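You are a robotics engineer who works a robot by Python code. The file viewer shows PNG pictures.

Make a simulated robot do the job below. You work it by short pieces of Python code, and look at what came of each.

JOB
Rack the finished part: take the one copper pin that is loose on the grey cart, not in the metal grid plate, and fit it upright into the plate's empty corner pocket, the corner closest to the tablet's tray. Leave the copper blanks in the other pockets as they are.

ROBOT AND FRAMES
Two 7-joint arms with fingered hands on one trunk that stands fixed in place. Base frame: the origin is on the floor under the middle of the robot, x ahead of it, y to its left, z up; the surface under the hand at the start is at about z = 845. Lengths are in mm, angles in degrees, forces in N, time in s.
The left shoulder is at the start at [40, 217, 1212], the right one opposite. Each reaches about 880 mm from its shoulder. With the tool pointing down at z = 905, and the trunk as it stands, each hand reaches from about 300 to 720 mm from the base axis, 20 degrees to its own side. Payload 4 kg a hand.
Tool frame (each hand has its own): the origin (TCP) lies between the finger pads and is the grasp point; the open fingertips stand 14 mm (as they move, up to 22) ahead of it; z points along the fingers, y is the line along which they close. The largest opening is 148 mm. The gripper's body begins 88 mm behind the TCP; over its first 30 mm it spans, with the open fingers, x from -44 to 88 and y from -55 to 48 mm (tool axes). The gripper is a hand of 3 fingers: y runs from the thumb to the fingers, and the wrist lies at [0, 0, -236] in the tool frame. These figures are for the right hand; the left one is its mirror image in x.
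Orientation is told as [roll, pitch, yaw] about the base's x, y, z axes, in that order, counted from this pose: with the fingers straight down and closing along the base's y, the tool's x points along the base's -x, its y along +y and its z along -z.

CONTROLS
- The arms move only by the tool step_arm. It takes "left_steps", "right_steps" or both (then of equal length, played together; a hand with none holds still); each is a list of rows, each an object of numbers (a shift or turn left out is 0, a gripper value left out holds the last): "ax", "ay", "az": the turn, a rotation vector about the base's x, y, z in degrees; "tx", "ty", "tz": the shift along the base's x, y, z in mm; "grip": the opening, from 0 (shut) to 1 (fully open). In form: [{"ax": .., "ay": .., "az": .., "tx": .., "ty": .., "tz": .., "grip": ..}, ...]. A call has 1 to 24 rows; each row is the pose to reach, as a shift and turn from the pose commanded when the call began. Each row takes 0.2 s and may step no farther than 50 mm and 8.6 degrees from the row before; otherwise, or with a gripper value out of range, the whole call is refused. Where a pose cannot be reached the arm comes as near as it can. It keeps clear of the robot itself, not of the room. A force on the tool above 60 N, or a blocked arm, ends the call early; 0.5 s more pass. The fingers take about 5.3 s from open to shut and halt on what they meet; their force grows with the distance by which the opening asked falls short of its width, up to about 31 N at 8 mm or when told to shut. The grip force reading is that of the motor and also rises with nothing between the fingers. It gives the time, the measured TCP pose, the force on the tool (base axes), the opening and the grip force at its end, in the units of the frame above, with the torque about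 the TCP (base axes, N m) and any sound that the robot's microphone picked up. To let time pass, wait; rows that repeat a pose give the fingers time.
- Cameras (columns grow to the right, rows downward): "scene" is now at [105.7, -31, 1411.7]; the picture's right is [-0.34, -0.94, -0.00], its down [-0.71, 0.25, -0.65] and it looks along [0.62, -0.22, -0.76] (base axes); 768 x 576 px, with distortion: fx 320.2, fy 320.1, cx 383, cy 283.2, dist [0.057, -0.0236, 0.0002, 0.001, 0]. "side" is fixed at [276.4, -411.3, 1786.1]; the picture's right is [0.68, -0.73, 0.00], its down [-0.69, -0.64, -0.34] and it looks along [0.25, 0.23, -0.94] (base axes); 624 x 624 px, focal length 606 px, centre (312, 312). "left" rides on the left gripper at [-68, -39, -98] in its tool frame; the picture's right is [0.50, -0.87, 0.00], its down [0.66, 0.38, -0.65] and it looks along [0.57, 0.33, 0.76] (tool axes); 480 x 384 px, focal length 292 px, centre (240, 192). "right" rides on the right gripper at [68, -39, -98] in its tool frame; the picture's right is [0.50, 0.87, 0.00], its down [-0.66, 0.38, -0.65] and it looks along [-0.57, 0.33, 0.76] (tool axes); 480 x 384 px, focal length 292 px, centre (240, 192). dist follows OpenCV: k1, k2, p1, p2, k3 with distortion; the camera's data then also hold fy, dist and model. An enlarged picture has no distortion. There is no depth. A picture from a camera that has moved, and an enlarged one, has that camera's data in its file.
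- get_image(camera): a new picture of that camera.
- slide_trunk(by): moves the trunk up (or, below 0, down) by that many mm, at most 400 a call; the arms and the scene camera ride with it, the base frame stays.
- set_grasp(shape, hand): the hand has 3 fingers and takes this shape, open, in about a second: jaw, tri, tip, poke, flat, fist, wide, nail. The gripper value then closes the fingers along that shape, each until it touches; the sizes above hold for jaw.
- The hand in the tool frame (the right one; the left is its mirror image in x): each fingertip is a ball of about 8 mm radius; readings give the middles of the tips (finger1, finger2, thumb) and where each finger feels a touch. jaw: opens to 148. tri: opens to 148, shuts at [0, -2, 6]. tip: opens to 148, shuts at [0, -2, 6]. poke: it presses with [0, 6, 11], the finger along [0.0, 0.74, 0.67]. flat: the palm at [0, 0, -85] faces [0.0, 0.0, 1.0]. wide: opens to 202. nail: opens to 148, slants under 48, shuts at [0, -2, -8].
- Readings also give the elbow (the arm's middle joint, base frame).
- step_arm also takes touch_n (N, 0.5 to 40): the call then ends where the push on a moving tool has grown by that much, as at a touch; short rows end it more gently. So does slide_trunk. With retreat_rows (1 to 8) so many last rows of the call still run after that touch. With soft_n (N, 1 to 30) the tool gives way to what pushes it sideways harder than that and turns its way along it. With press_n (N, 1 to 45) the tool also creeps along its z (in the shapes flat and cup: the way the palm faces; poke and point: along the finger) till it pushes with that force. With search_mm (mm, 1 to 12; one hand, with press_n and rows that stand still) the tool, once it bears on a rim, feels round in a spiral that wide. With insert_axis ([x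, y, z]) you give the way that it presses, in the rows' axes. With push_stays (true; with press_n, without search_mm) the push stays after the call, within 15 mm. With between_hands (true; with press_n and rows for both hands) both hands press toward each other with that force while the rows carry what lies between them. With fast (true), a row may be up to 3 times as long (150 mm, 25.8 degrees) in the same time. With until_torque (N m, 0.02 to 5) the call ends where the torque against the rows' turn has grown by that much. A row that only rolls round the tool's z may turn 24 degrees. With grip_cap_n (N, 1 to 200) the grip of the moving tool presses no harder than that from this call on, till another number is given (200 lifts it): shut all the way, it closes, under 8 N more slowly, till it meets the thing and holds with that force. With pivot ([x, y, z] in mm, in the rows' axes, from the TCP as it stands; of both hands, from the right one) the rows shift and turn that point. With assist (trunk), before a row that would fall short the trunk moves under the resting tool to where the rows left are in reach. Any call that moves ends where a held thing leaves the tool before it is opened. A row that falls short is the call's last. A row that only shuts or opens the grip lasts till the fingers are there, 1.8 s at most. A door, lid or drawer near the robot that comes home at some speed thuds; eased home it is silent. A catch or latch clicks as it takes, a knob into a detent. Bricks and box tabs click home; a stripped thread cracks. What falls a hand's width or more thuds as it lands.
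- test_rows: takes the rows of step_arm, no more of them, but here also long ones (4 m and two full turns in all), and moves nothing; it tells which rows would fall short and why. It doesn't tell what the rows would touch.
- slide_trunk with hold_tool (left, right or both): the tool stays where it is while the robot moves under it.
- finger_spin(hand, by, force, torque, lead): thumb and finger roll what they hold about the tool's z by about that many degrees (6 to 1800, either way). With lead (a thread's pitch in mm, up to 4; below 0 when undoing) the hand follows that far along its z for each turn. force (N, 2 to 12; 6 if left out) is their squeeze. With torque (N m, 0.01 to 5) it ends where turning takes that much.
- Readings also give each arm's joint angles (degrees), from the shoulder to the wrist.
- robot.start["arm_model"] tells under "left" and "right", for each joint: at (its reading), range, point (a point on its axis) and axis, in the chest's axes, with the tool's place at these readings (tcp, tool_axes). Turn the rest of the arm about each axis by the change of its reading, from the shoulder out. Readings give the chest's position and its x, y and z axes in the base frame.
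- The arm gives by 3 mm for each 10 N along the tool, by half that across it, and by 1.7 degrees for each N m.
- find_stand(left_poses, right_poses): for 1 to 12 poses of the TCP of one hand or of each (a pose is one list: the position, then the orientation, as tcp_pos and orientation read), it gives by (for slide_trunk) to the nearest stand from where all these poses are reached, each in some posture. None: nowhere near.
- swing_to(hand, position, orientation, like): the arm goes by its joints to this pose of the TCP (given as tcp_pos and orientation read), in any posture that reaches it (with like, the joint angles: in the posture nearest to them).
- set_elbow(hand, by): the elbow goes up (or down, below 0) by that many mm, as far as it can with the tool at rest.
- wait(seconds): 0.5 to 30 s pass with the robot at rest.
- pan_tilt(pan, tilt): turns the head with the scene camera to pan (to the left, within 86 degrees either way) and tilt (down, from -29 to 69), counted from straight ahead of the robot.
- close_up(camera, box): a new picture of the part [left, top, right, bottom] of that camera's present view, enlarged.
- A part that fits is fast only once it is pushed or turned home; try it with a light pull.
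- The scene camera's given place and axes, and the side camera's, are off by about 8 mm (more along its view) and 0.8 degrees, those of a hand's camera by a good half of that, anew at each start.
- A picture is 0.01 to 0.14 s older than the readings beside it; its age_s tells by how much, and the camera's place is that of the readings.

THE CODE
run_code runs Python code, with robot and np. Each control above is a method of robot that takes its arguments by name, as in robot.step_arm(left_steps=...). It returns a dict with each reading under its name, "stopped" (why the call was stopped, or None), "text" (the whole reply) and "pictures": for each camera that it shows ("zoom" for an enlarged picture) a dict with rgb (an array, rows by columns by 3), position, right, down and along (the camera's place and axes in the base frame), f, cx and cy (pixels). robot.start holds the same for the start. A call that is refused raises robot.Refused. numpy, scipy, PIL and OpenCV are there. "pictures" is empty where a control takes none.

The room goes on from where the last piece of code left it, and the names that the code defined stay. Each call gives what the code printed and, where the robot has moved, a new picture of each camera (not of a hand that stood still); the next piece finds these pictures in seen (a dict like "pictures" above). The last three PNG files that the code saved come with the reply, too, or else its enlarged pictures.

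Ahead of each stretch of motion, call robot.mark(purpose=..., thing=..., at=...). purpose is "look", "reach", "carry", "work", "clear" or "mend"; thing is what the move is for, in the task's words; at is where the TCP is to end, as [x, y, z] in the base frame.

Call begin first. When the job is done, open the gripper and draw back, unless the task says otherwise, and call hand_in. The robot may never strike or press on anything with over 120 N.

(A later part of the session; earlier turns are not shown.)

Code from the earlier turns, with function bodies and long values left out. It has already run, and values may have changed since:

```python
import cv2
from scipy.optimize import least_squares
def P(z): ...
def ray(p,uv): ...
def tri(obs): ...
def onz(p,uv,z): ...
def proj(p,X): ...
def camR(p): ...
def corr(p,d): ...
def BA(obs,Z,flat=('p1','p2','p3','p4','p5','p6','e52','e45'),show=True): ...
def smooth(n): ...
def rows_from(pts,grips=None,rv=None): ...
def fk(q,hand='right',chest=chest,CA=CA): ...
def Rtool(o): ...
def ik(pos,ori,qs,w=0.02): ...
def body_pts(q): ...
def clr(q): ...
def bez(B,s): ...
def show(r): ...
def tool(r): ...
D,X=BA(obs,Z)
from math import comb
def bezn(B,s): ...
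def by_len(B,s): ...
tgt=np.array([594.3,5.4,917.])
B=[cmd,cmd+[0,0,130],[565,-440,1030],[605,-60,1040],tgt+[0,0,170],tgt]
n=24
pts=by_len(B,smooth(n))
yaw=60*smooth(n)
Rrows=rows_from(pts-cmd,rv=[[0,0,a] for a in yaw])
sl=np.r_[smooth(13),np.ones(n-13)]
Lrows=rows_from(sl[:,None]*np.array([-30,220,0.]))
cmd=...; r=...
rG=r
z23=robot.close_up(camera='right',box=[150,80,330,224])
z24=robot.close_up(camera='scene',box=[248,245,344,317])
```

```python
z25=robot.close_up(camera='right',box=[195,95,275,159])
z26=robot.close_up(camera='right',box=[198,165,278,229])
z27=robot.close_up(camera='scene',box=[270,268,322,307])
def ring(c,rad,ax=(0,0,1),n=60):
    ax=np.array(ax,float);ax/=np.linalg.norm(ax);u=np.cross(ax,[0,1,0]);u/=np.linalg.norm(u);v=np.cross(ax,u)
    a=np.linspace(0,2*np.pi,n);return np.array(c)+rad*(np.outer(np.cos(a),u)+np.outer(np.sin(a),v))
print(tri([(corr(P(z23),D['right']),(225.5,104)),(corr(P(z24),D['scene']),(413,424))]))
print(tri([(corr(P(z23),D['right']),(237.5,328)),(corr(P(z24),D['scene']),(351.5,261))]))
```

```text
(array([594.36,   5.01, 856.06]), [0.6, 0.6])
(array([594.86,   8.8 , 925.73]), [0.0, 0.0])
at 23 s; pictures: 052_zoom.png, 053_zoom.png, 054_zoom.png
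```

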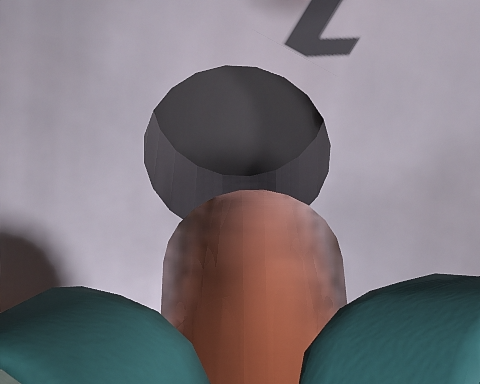

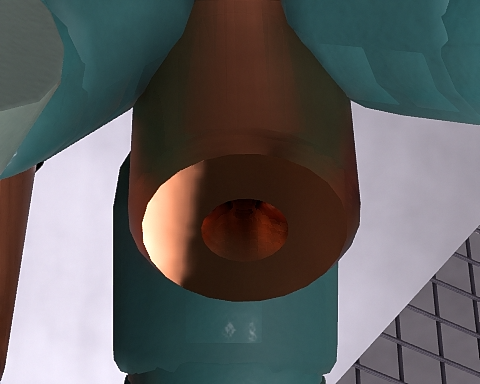

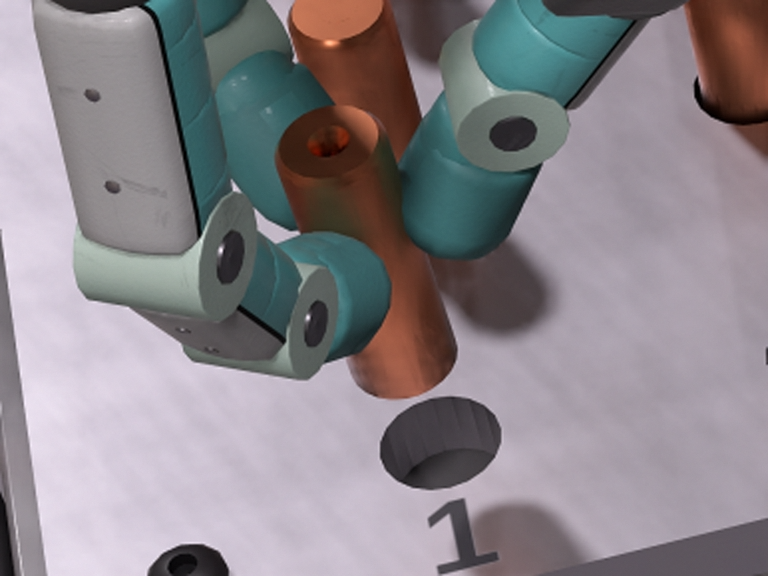

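```python
def sd(poly,pts):
    h=cv2.convexHull(poly.astype(np.float32),returnPoints=False)[:,0];Q=poly[h];E=np.roll(Q,-1,0)-Q
    N=np.c_[E[:,1],-E[:,0]];N/=np.linalg.norm(N,axis=1)[:,None]+1e-12
    N*=np.sign(((Q-Q.mean(0))*N).sum(1))[:,None]
    ok=np.linalg.norm(E,axis=1)>1e-3
    return np.array([(((np.array(p)-Q)*N).sum(1))[ok].max() for p in pts])
def pinpts(top,ax):
    ax=np.array(ax)/np.linalg.norm(ax)
    return np.vstack([ring(top-ax*d,rad,ax)[:-1] for d,rad in ((0,7),(1,8),(49,8),(50,7))])
rim25=[(144,145),(154,112),(178,84),(200,72),(226,66),(255,67),(282,77),(306,95),(322,117),(330,145),(328,172),(318,195),(146,167),(157,193),(178,214)]
rim27=[(380,448),(390,422),(415,403),(447,396),(480,404),(498,422),(501,438),(492,462),(467,482),(435,489),(402,482),(385,465)]
s25=[(161,305),(162,270),(168,242),(185,218),(215,197),(250,189.5),(285,194),(312,208),(333,233),(343,260),(346,298)]
s26=[(133,110),(130,170),(128,215),(352,105),(356,160),(360,210)]
s27=[(430,263),(445,310),(456,345),(453,365),(437,385),(418,395),(395,398),(372,394),(357,383),(349,362),(277,168),(290,205)]
C25=corr(P(z25),D['right']);C26=corr(P(z26),D['right'])
def f(x):
    pk=x[:3];rad=x[3];top=x[4:7];ax=[x[7],x[8],1]
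    C27=corr(P(z27),D['scene']+np.r_[x[9:11],0,0,0,0]);pp=pinpts(top,ax)
    return np.concatenate([sd(proj(C25,ring(pk,rad)[:-1]),rim25),sd(proj(C27,ring(pk,rad)[:-1]),rim27),
      sd(proj(C25,pp),s25),sd(proj(C26,pp),s26),sd(proj(C27,pp),s27),2*(proj(C26,top)-(245,230.5)),2*(proj(C27,top)-(328.5,141)),x[9:11]/1.0,[(pk[2]-856.7)/1.0]])
s=least_squares(f,[594.3,5,856.5,9,594.9,8.8,925.7,0,0,0,0],diff_step=None)
x=s.x;print(x,np.abs(s.fun).max(),s.fun.std())
pk=x[:3];top=x[4:7];ax=np.array([x[7],x[8],1]);ax/=np.linalg.norm(ax);bot=top-50*ax
print('pocket',pk,'top',top,'bottom',bot,'tilt deg',np.degrees(ax[:2]))
```

```text
[594.51   4.74 857.06   9.19 593.04   7.67 928.29  -0.01   0.03   0.69  -0.55] 1.8748170323802582 0.6518839538434561
pocket [594.51   4.74 857.06] top [593.04   7.67 928.29] bottom [593.44   6.26 878.32] tilt deg [-0.45  1.63]
at 23 s; pictures: none, as the robot has not moved
```

```python
d=np.array([1.0,-2.6,-17.5]);n=5;s_=smooth(n)[:,None]
robot.mark(purpose='carry',thing='copper pin to the empty corner pocket',at=(cmd+d).tolist())
r=robot.step_arm(right_steps=rows_from(s_*d,rv=s_*np.array([1.7,0.45,0])));cmd=cmd+d
show(r);rH=r
pG,RG=tool(rG);topT=RG.T@(top-pG);botT=RG.T@(bot-pG)
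p,R=tool(r);print('top',p+R@topT,'bot',p+R@botT,'pk',pk)
z28=robot.close_up(camera='right',box=[195,105,275,169])
z29=robot.close_up(camera='scene',box=[270,270,322,309])
```

```text
time_s: 24.6
right_tcp_pos: [594.8, 4.0, 898.7]
right_orientation: [1.7, 0.7, -0.3]
right_ft_force: [0.2, 0.5, 0.6]
right_wrist_torque: [0.03, 0.0, 0.01]
right_finger_gap: 12.9
right_gripper_force: 18.2
right_shape: jaw
right_fingertips: [[11.8, 6.5, 5.1], [-12.3, 6.6, 4.8], [0.0, -11.6, 4.9]]
right_touch: [[7.5, 4.0, 4.5], [-6.6, 4.3, 5.5], [0.7, -6.2, 4.6]]
right_joint angles: [78.9, 3.4, -82.0, 56.8, -136.3, 107.8, 108.3]
right_elbow: [403.9, -208.2, 1145.8]
right joints allow a turn about the tool's z of: [70.0, -280.0]
trunk travel left (down, up): [-383.0, 123.0]
chest position: [6.4, 1.3, 1212.2]
chest axes: [[1.0, 0.0, -0.005], [0.0, 1.0, -0.0013], [0.005, 0.0013, 1.0]]
head pan, tilt: [-19.6, 48.9]
top [593.98   5.25 909.75] bot [593.77   5.32 859.75] pk [594.51   4.74 857.06]
at 25 s; pictures: scene, right, side, 056_zoom.png, 057_zoom.png
```

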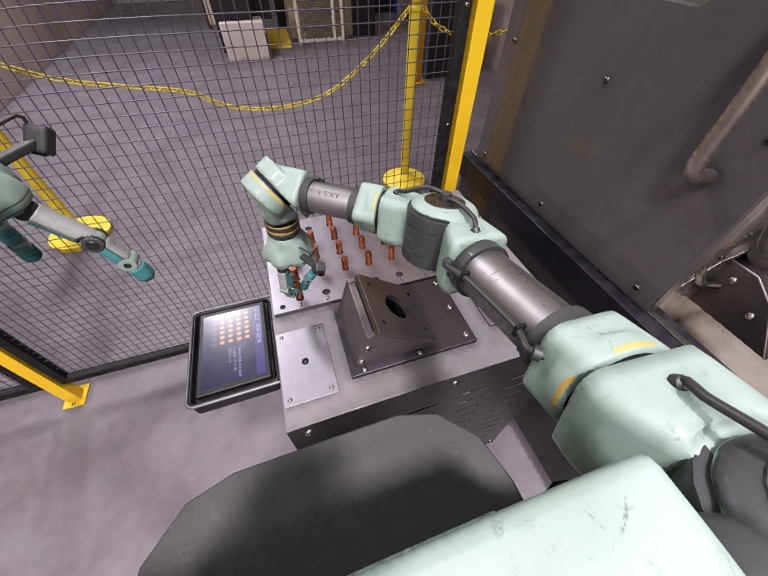

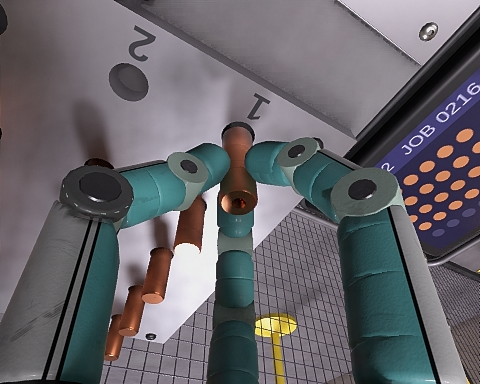

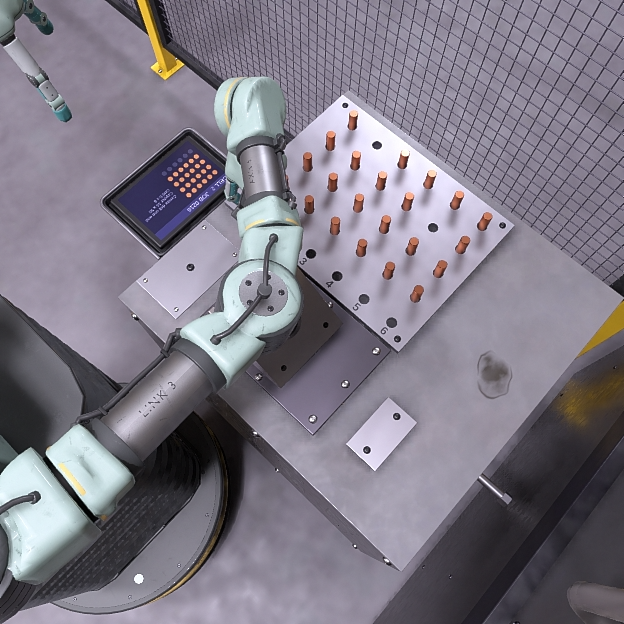

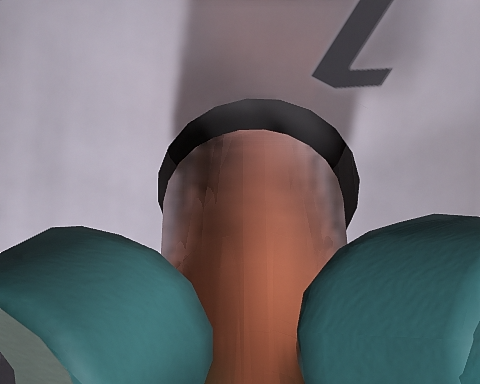

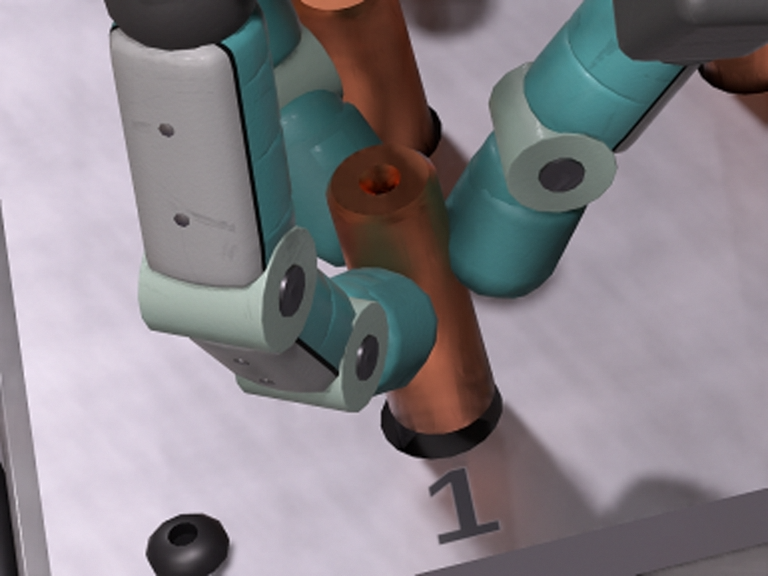

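```python
robot.mark(purpose='carry',thing='copper pin into the corner pocket',at=[594.8,4.0,883.0])
r=robot.step_arm(right_steps=[{'tz':-z} for z in (2,4.5,7.5,10.5,13,14.5,16,17.2,18.4,19.5)],touch_n=4)
show(r);rI=r
z30=robot.close_up(camera='right',box=[150,80,330,224])
z31=robot.close_up(camera='scene',box=[270,270,322,309])
p,R=tool(r);print('top',p+R@topT,'bot',p+R@botT,'pk',pk)
```

```text
time_s: 27.4
right_tcp_pos: [595.6, 2.8, 883.2]
right_orientation: [1.7, 0.7, -0.3]
right_ft_force: [0.1, -0.2, -0.7]
right_wrist_torque: [0.0, -0.01, 0.01]
right_finger_gap: 13.0
right_gripper_force: 17.5
right_shape: jaw
right_fingertips: [[11.8, 6.5, 5.1], [-12.3, 6.6, 4.8], [0.0, -11.6, 4.9]]
right_touch: [[7.1, 3.7, 4.7], [-7.3, 3.8, 5.4], [0.6, -7.0, 4.8]]
right_joint angles: [77.4, 3.0, -82.1, 55.4, -136.6, 106.0, 108.3]
right_elbow: [397.7, -206.5, 1136.0]
right joints allow a turn about the tool's z of: [70.0, -280.0]
trunk travel left (down, up): [-383.0, 123.0]
chest position: [6.4, 1.3, 1212.2]
chest axes: [[1.0, 0.0, -0.005], [0.0, 1.0, -0.0013], [0.005, 0.0013, 1.0]]
head pan, tilt: [-19.6, 48.9]
stopped in row 10 (right hand): the force on the tool changed by as much as was asked; the commanded pose now lies on the row's line, as far along as the tool got
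top [594.78   4.05 894.25] bot [594.57   4.12 844.25] pk [594.51   4.74 857.06]
at 27 s; pictures: scene, right, side, 060_zoom.png, 061_zoom.png
```

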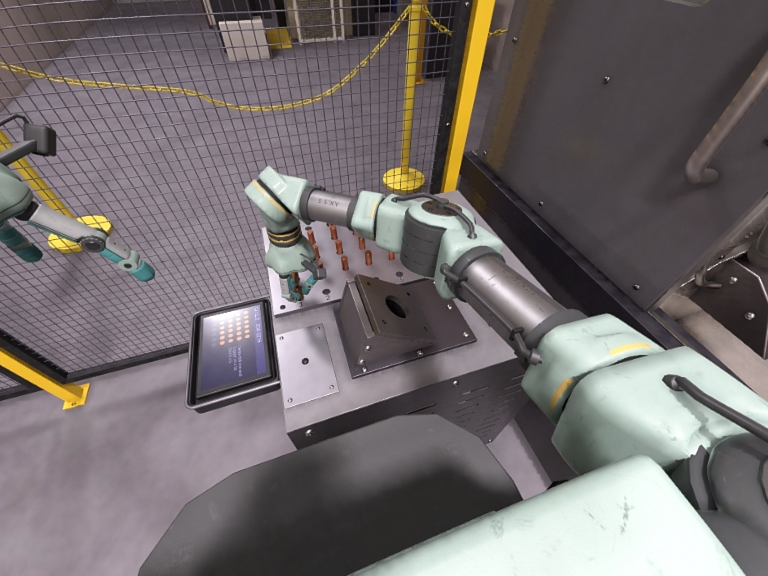

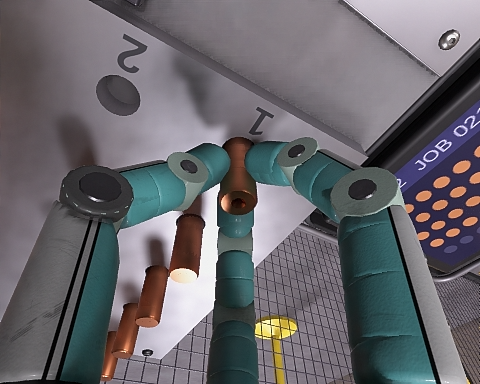

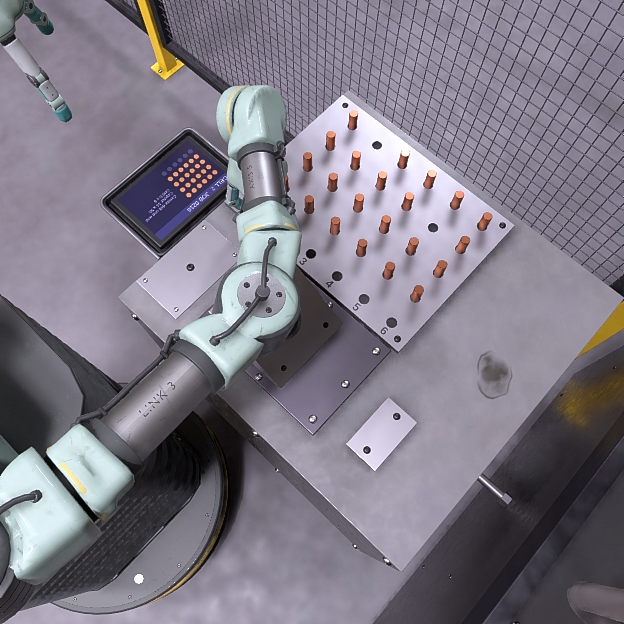

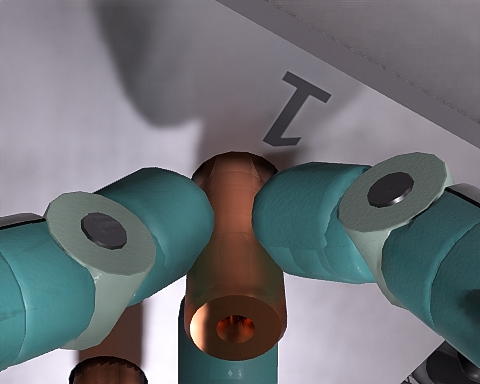

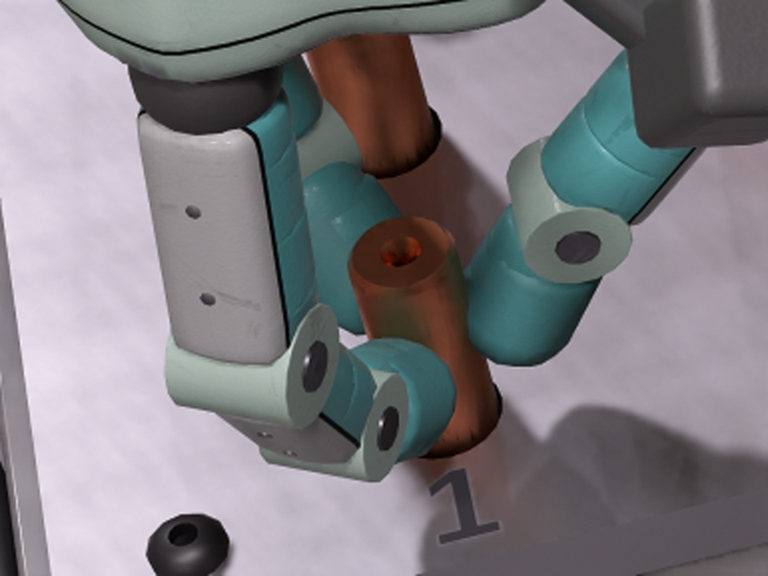

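```python
robot.mark(purpose='clear',thing='copper pin in the corner pocket',at=[595.3,2.8,1033.0])
n=12;up=150*smooth(n)
rows=[{'grip':0.24}]+[{'tz':float(z),'grip':(0.24 if z<55 else 0.55)} for z in up]
r=robot.step_arm(right_steps=rows)
show(r);rJ=r
z32=robot.close_up(camera='right',box=[170,20,310,132])
z33=robot.close_up(camera='scene',box=[255,240,383,336])
z34=robot.close_up(camera='side',box=[215,75,525,385])
```

```text
time_s: 31.2
right_tcp_pos: [593.6, 2.6, 1031.8]
right_orientation: [1.7, 0.7, -0.3]
right_ft_force: [-0.9, 0.3, -0.2]
right_wrist_torque: [-0.01, 0.0, 0.01]
right_finger_gap: 80.7
right_gripper_force: 0.1
right_shape: jaw
right_fingertips: [[41.8, 24.4, 5.8], [-42.4, 23.3, 5.6], [0.0, -49.5, 4.9]]
right_joint angles: [92.9, 3.9, -82.8, 57.9, -130.4, 119.1, 104.1]
right_elbow: [407.0, -213.2, 1236.9]
right joints allow a turn about the tool's z of: [80.0, -280.0]
trunk travel left (down, up): [-383.0, 123.0]
chest position: [6.2, 1.2, 1212.2]
chest axes: [[1.0, 0.0, -0.0049], [0.0, 1.0, -0.0012], [0.0049, 0.0012, 1.0]]
head pan, tilt: [-19.6, 48.9]
at 31 s; pictures: scene, right, side, 064_zoom.png, 065_zoom.png, 066_zoom.png
```

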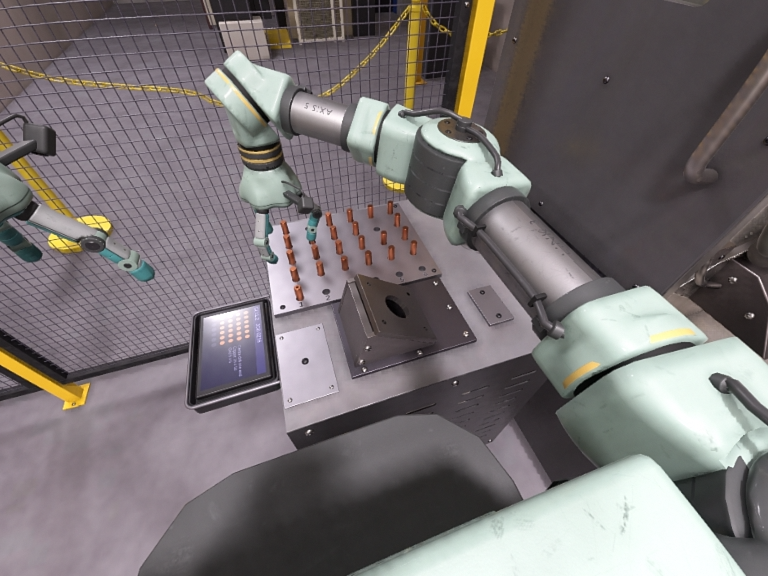

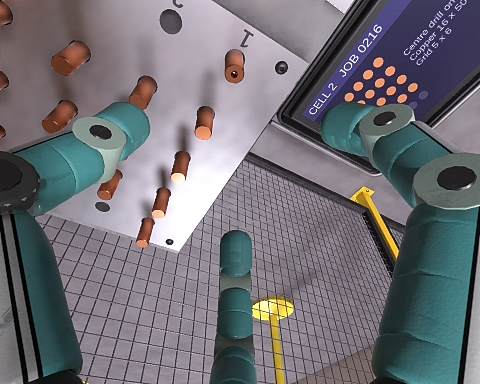

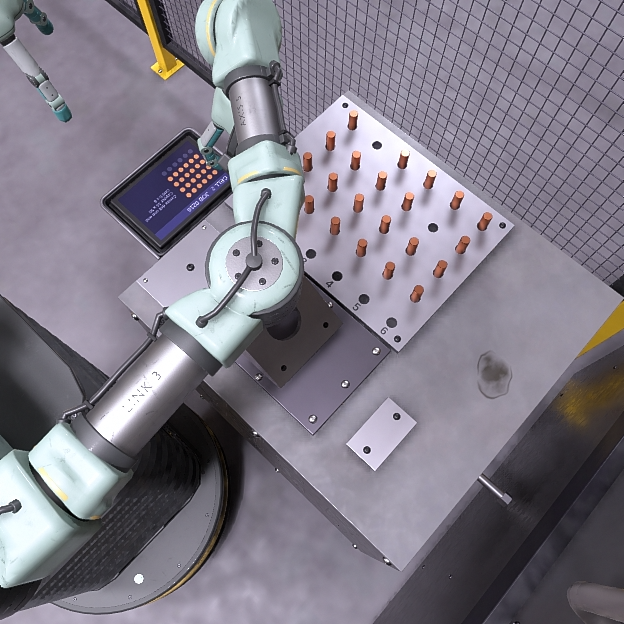

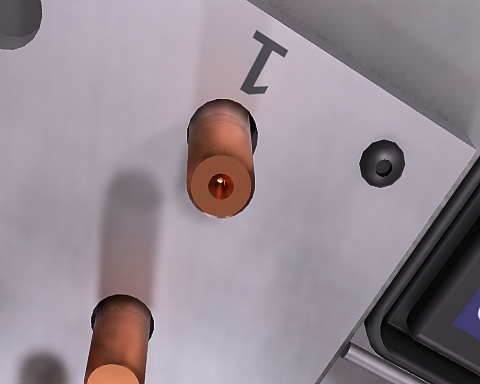

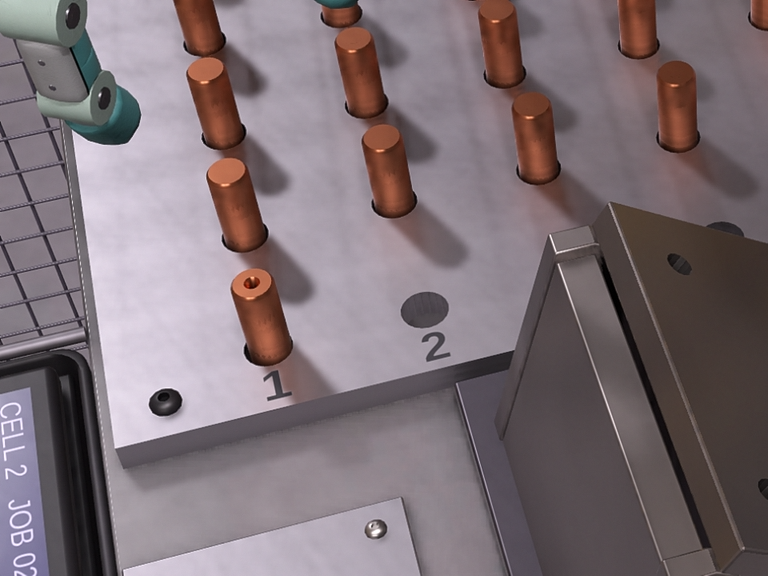

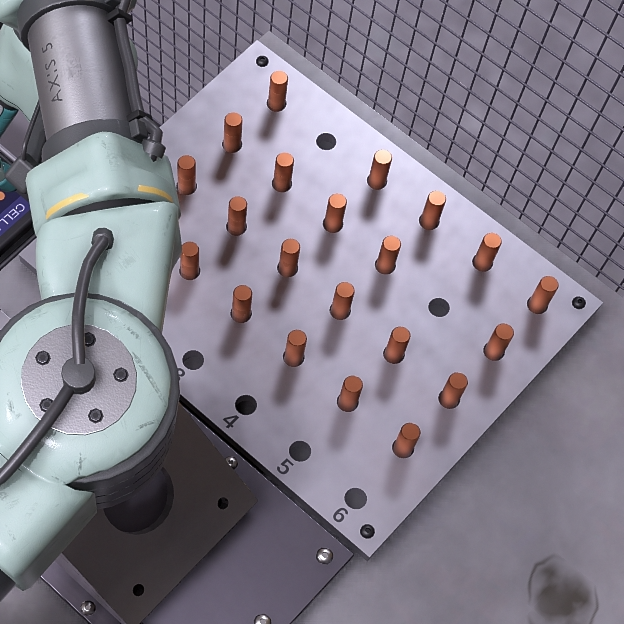

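Request:
hand_in()

```text
Handed in.
```

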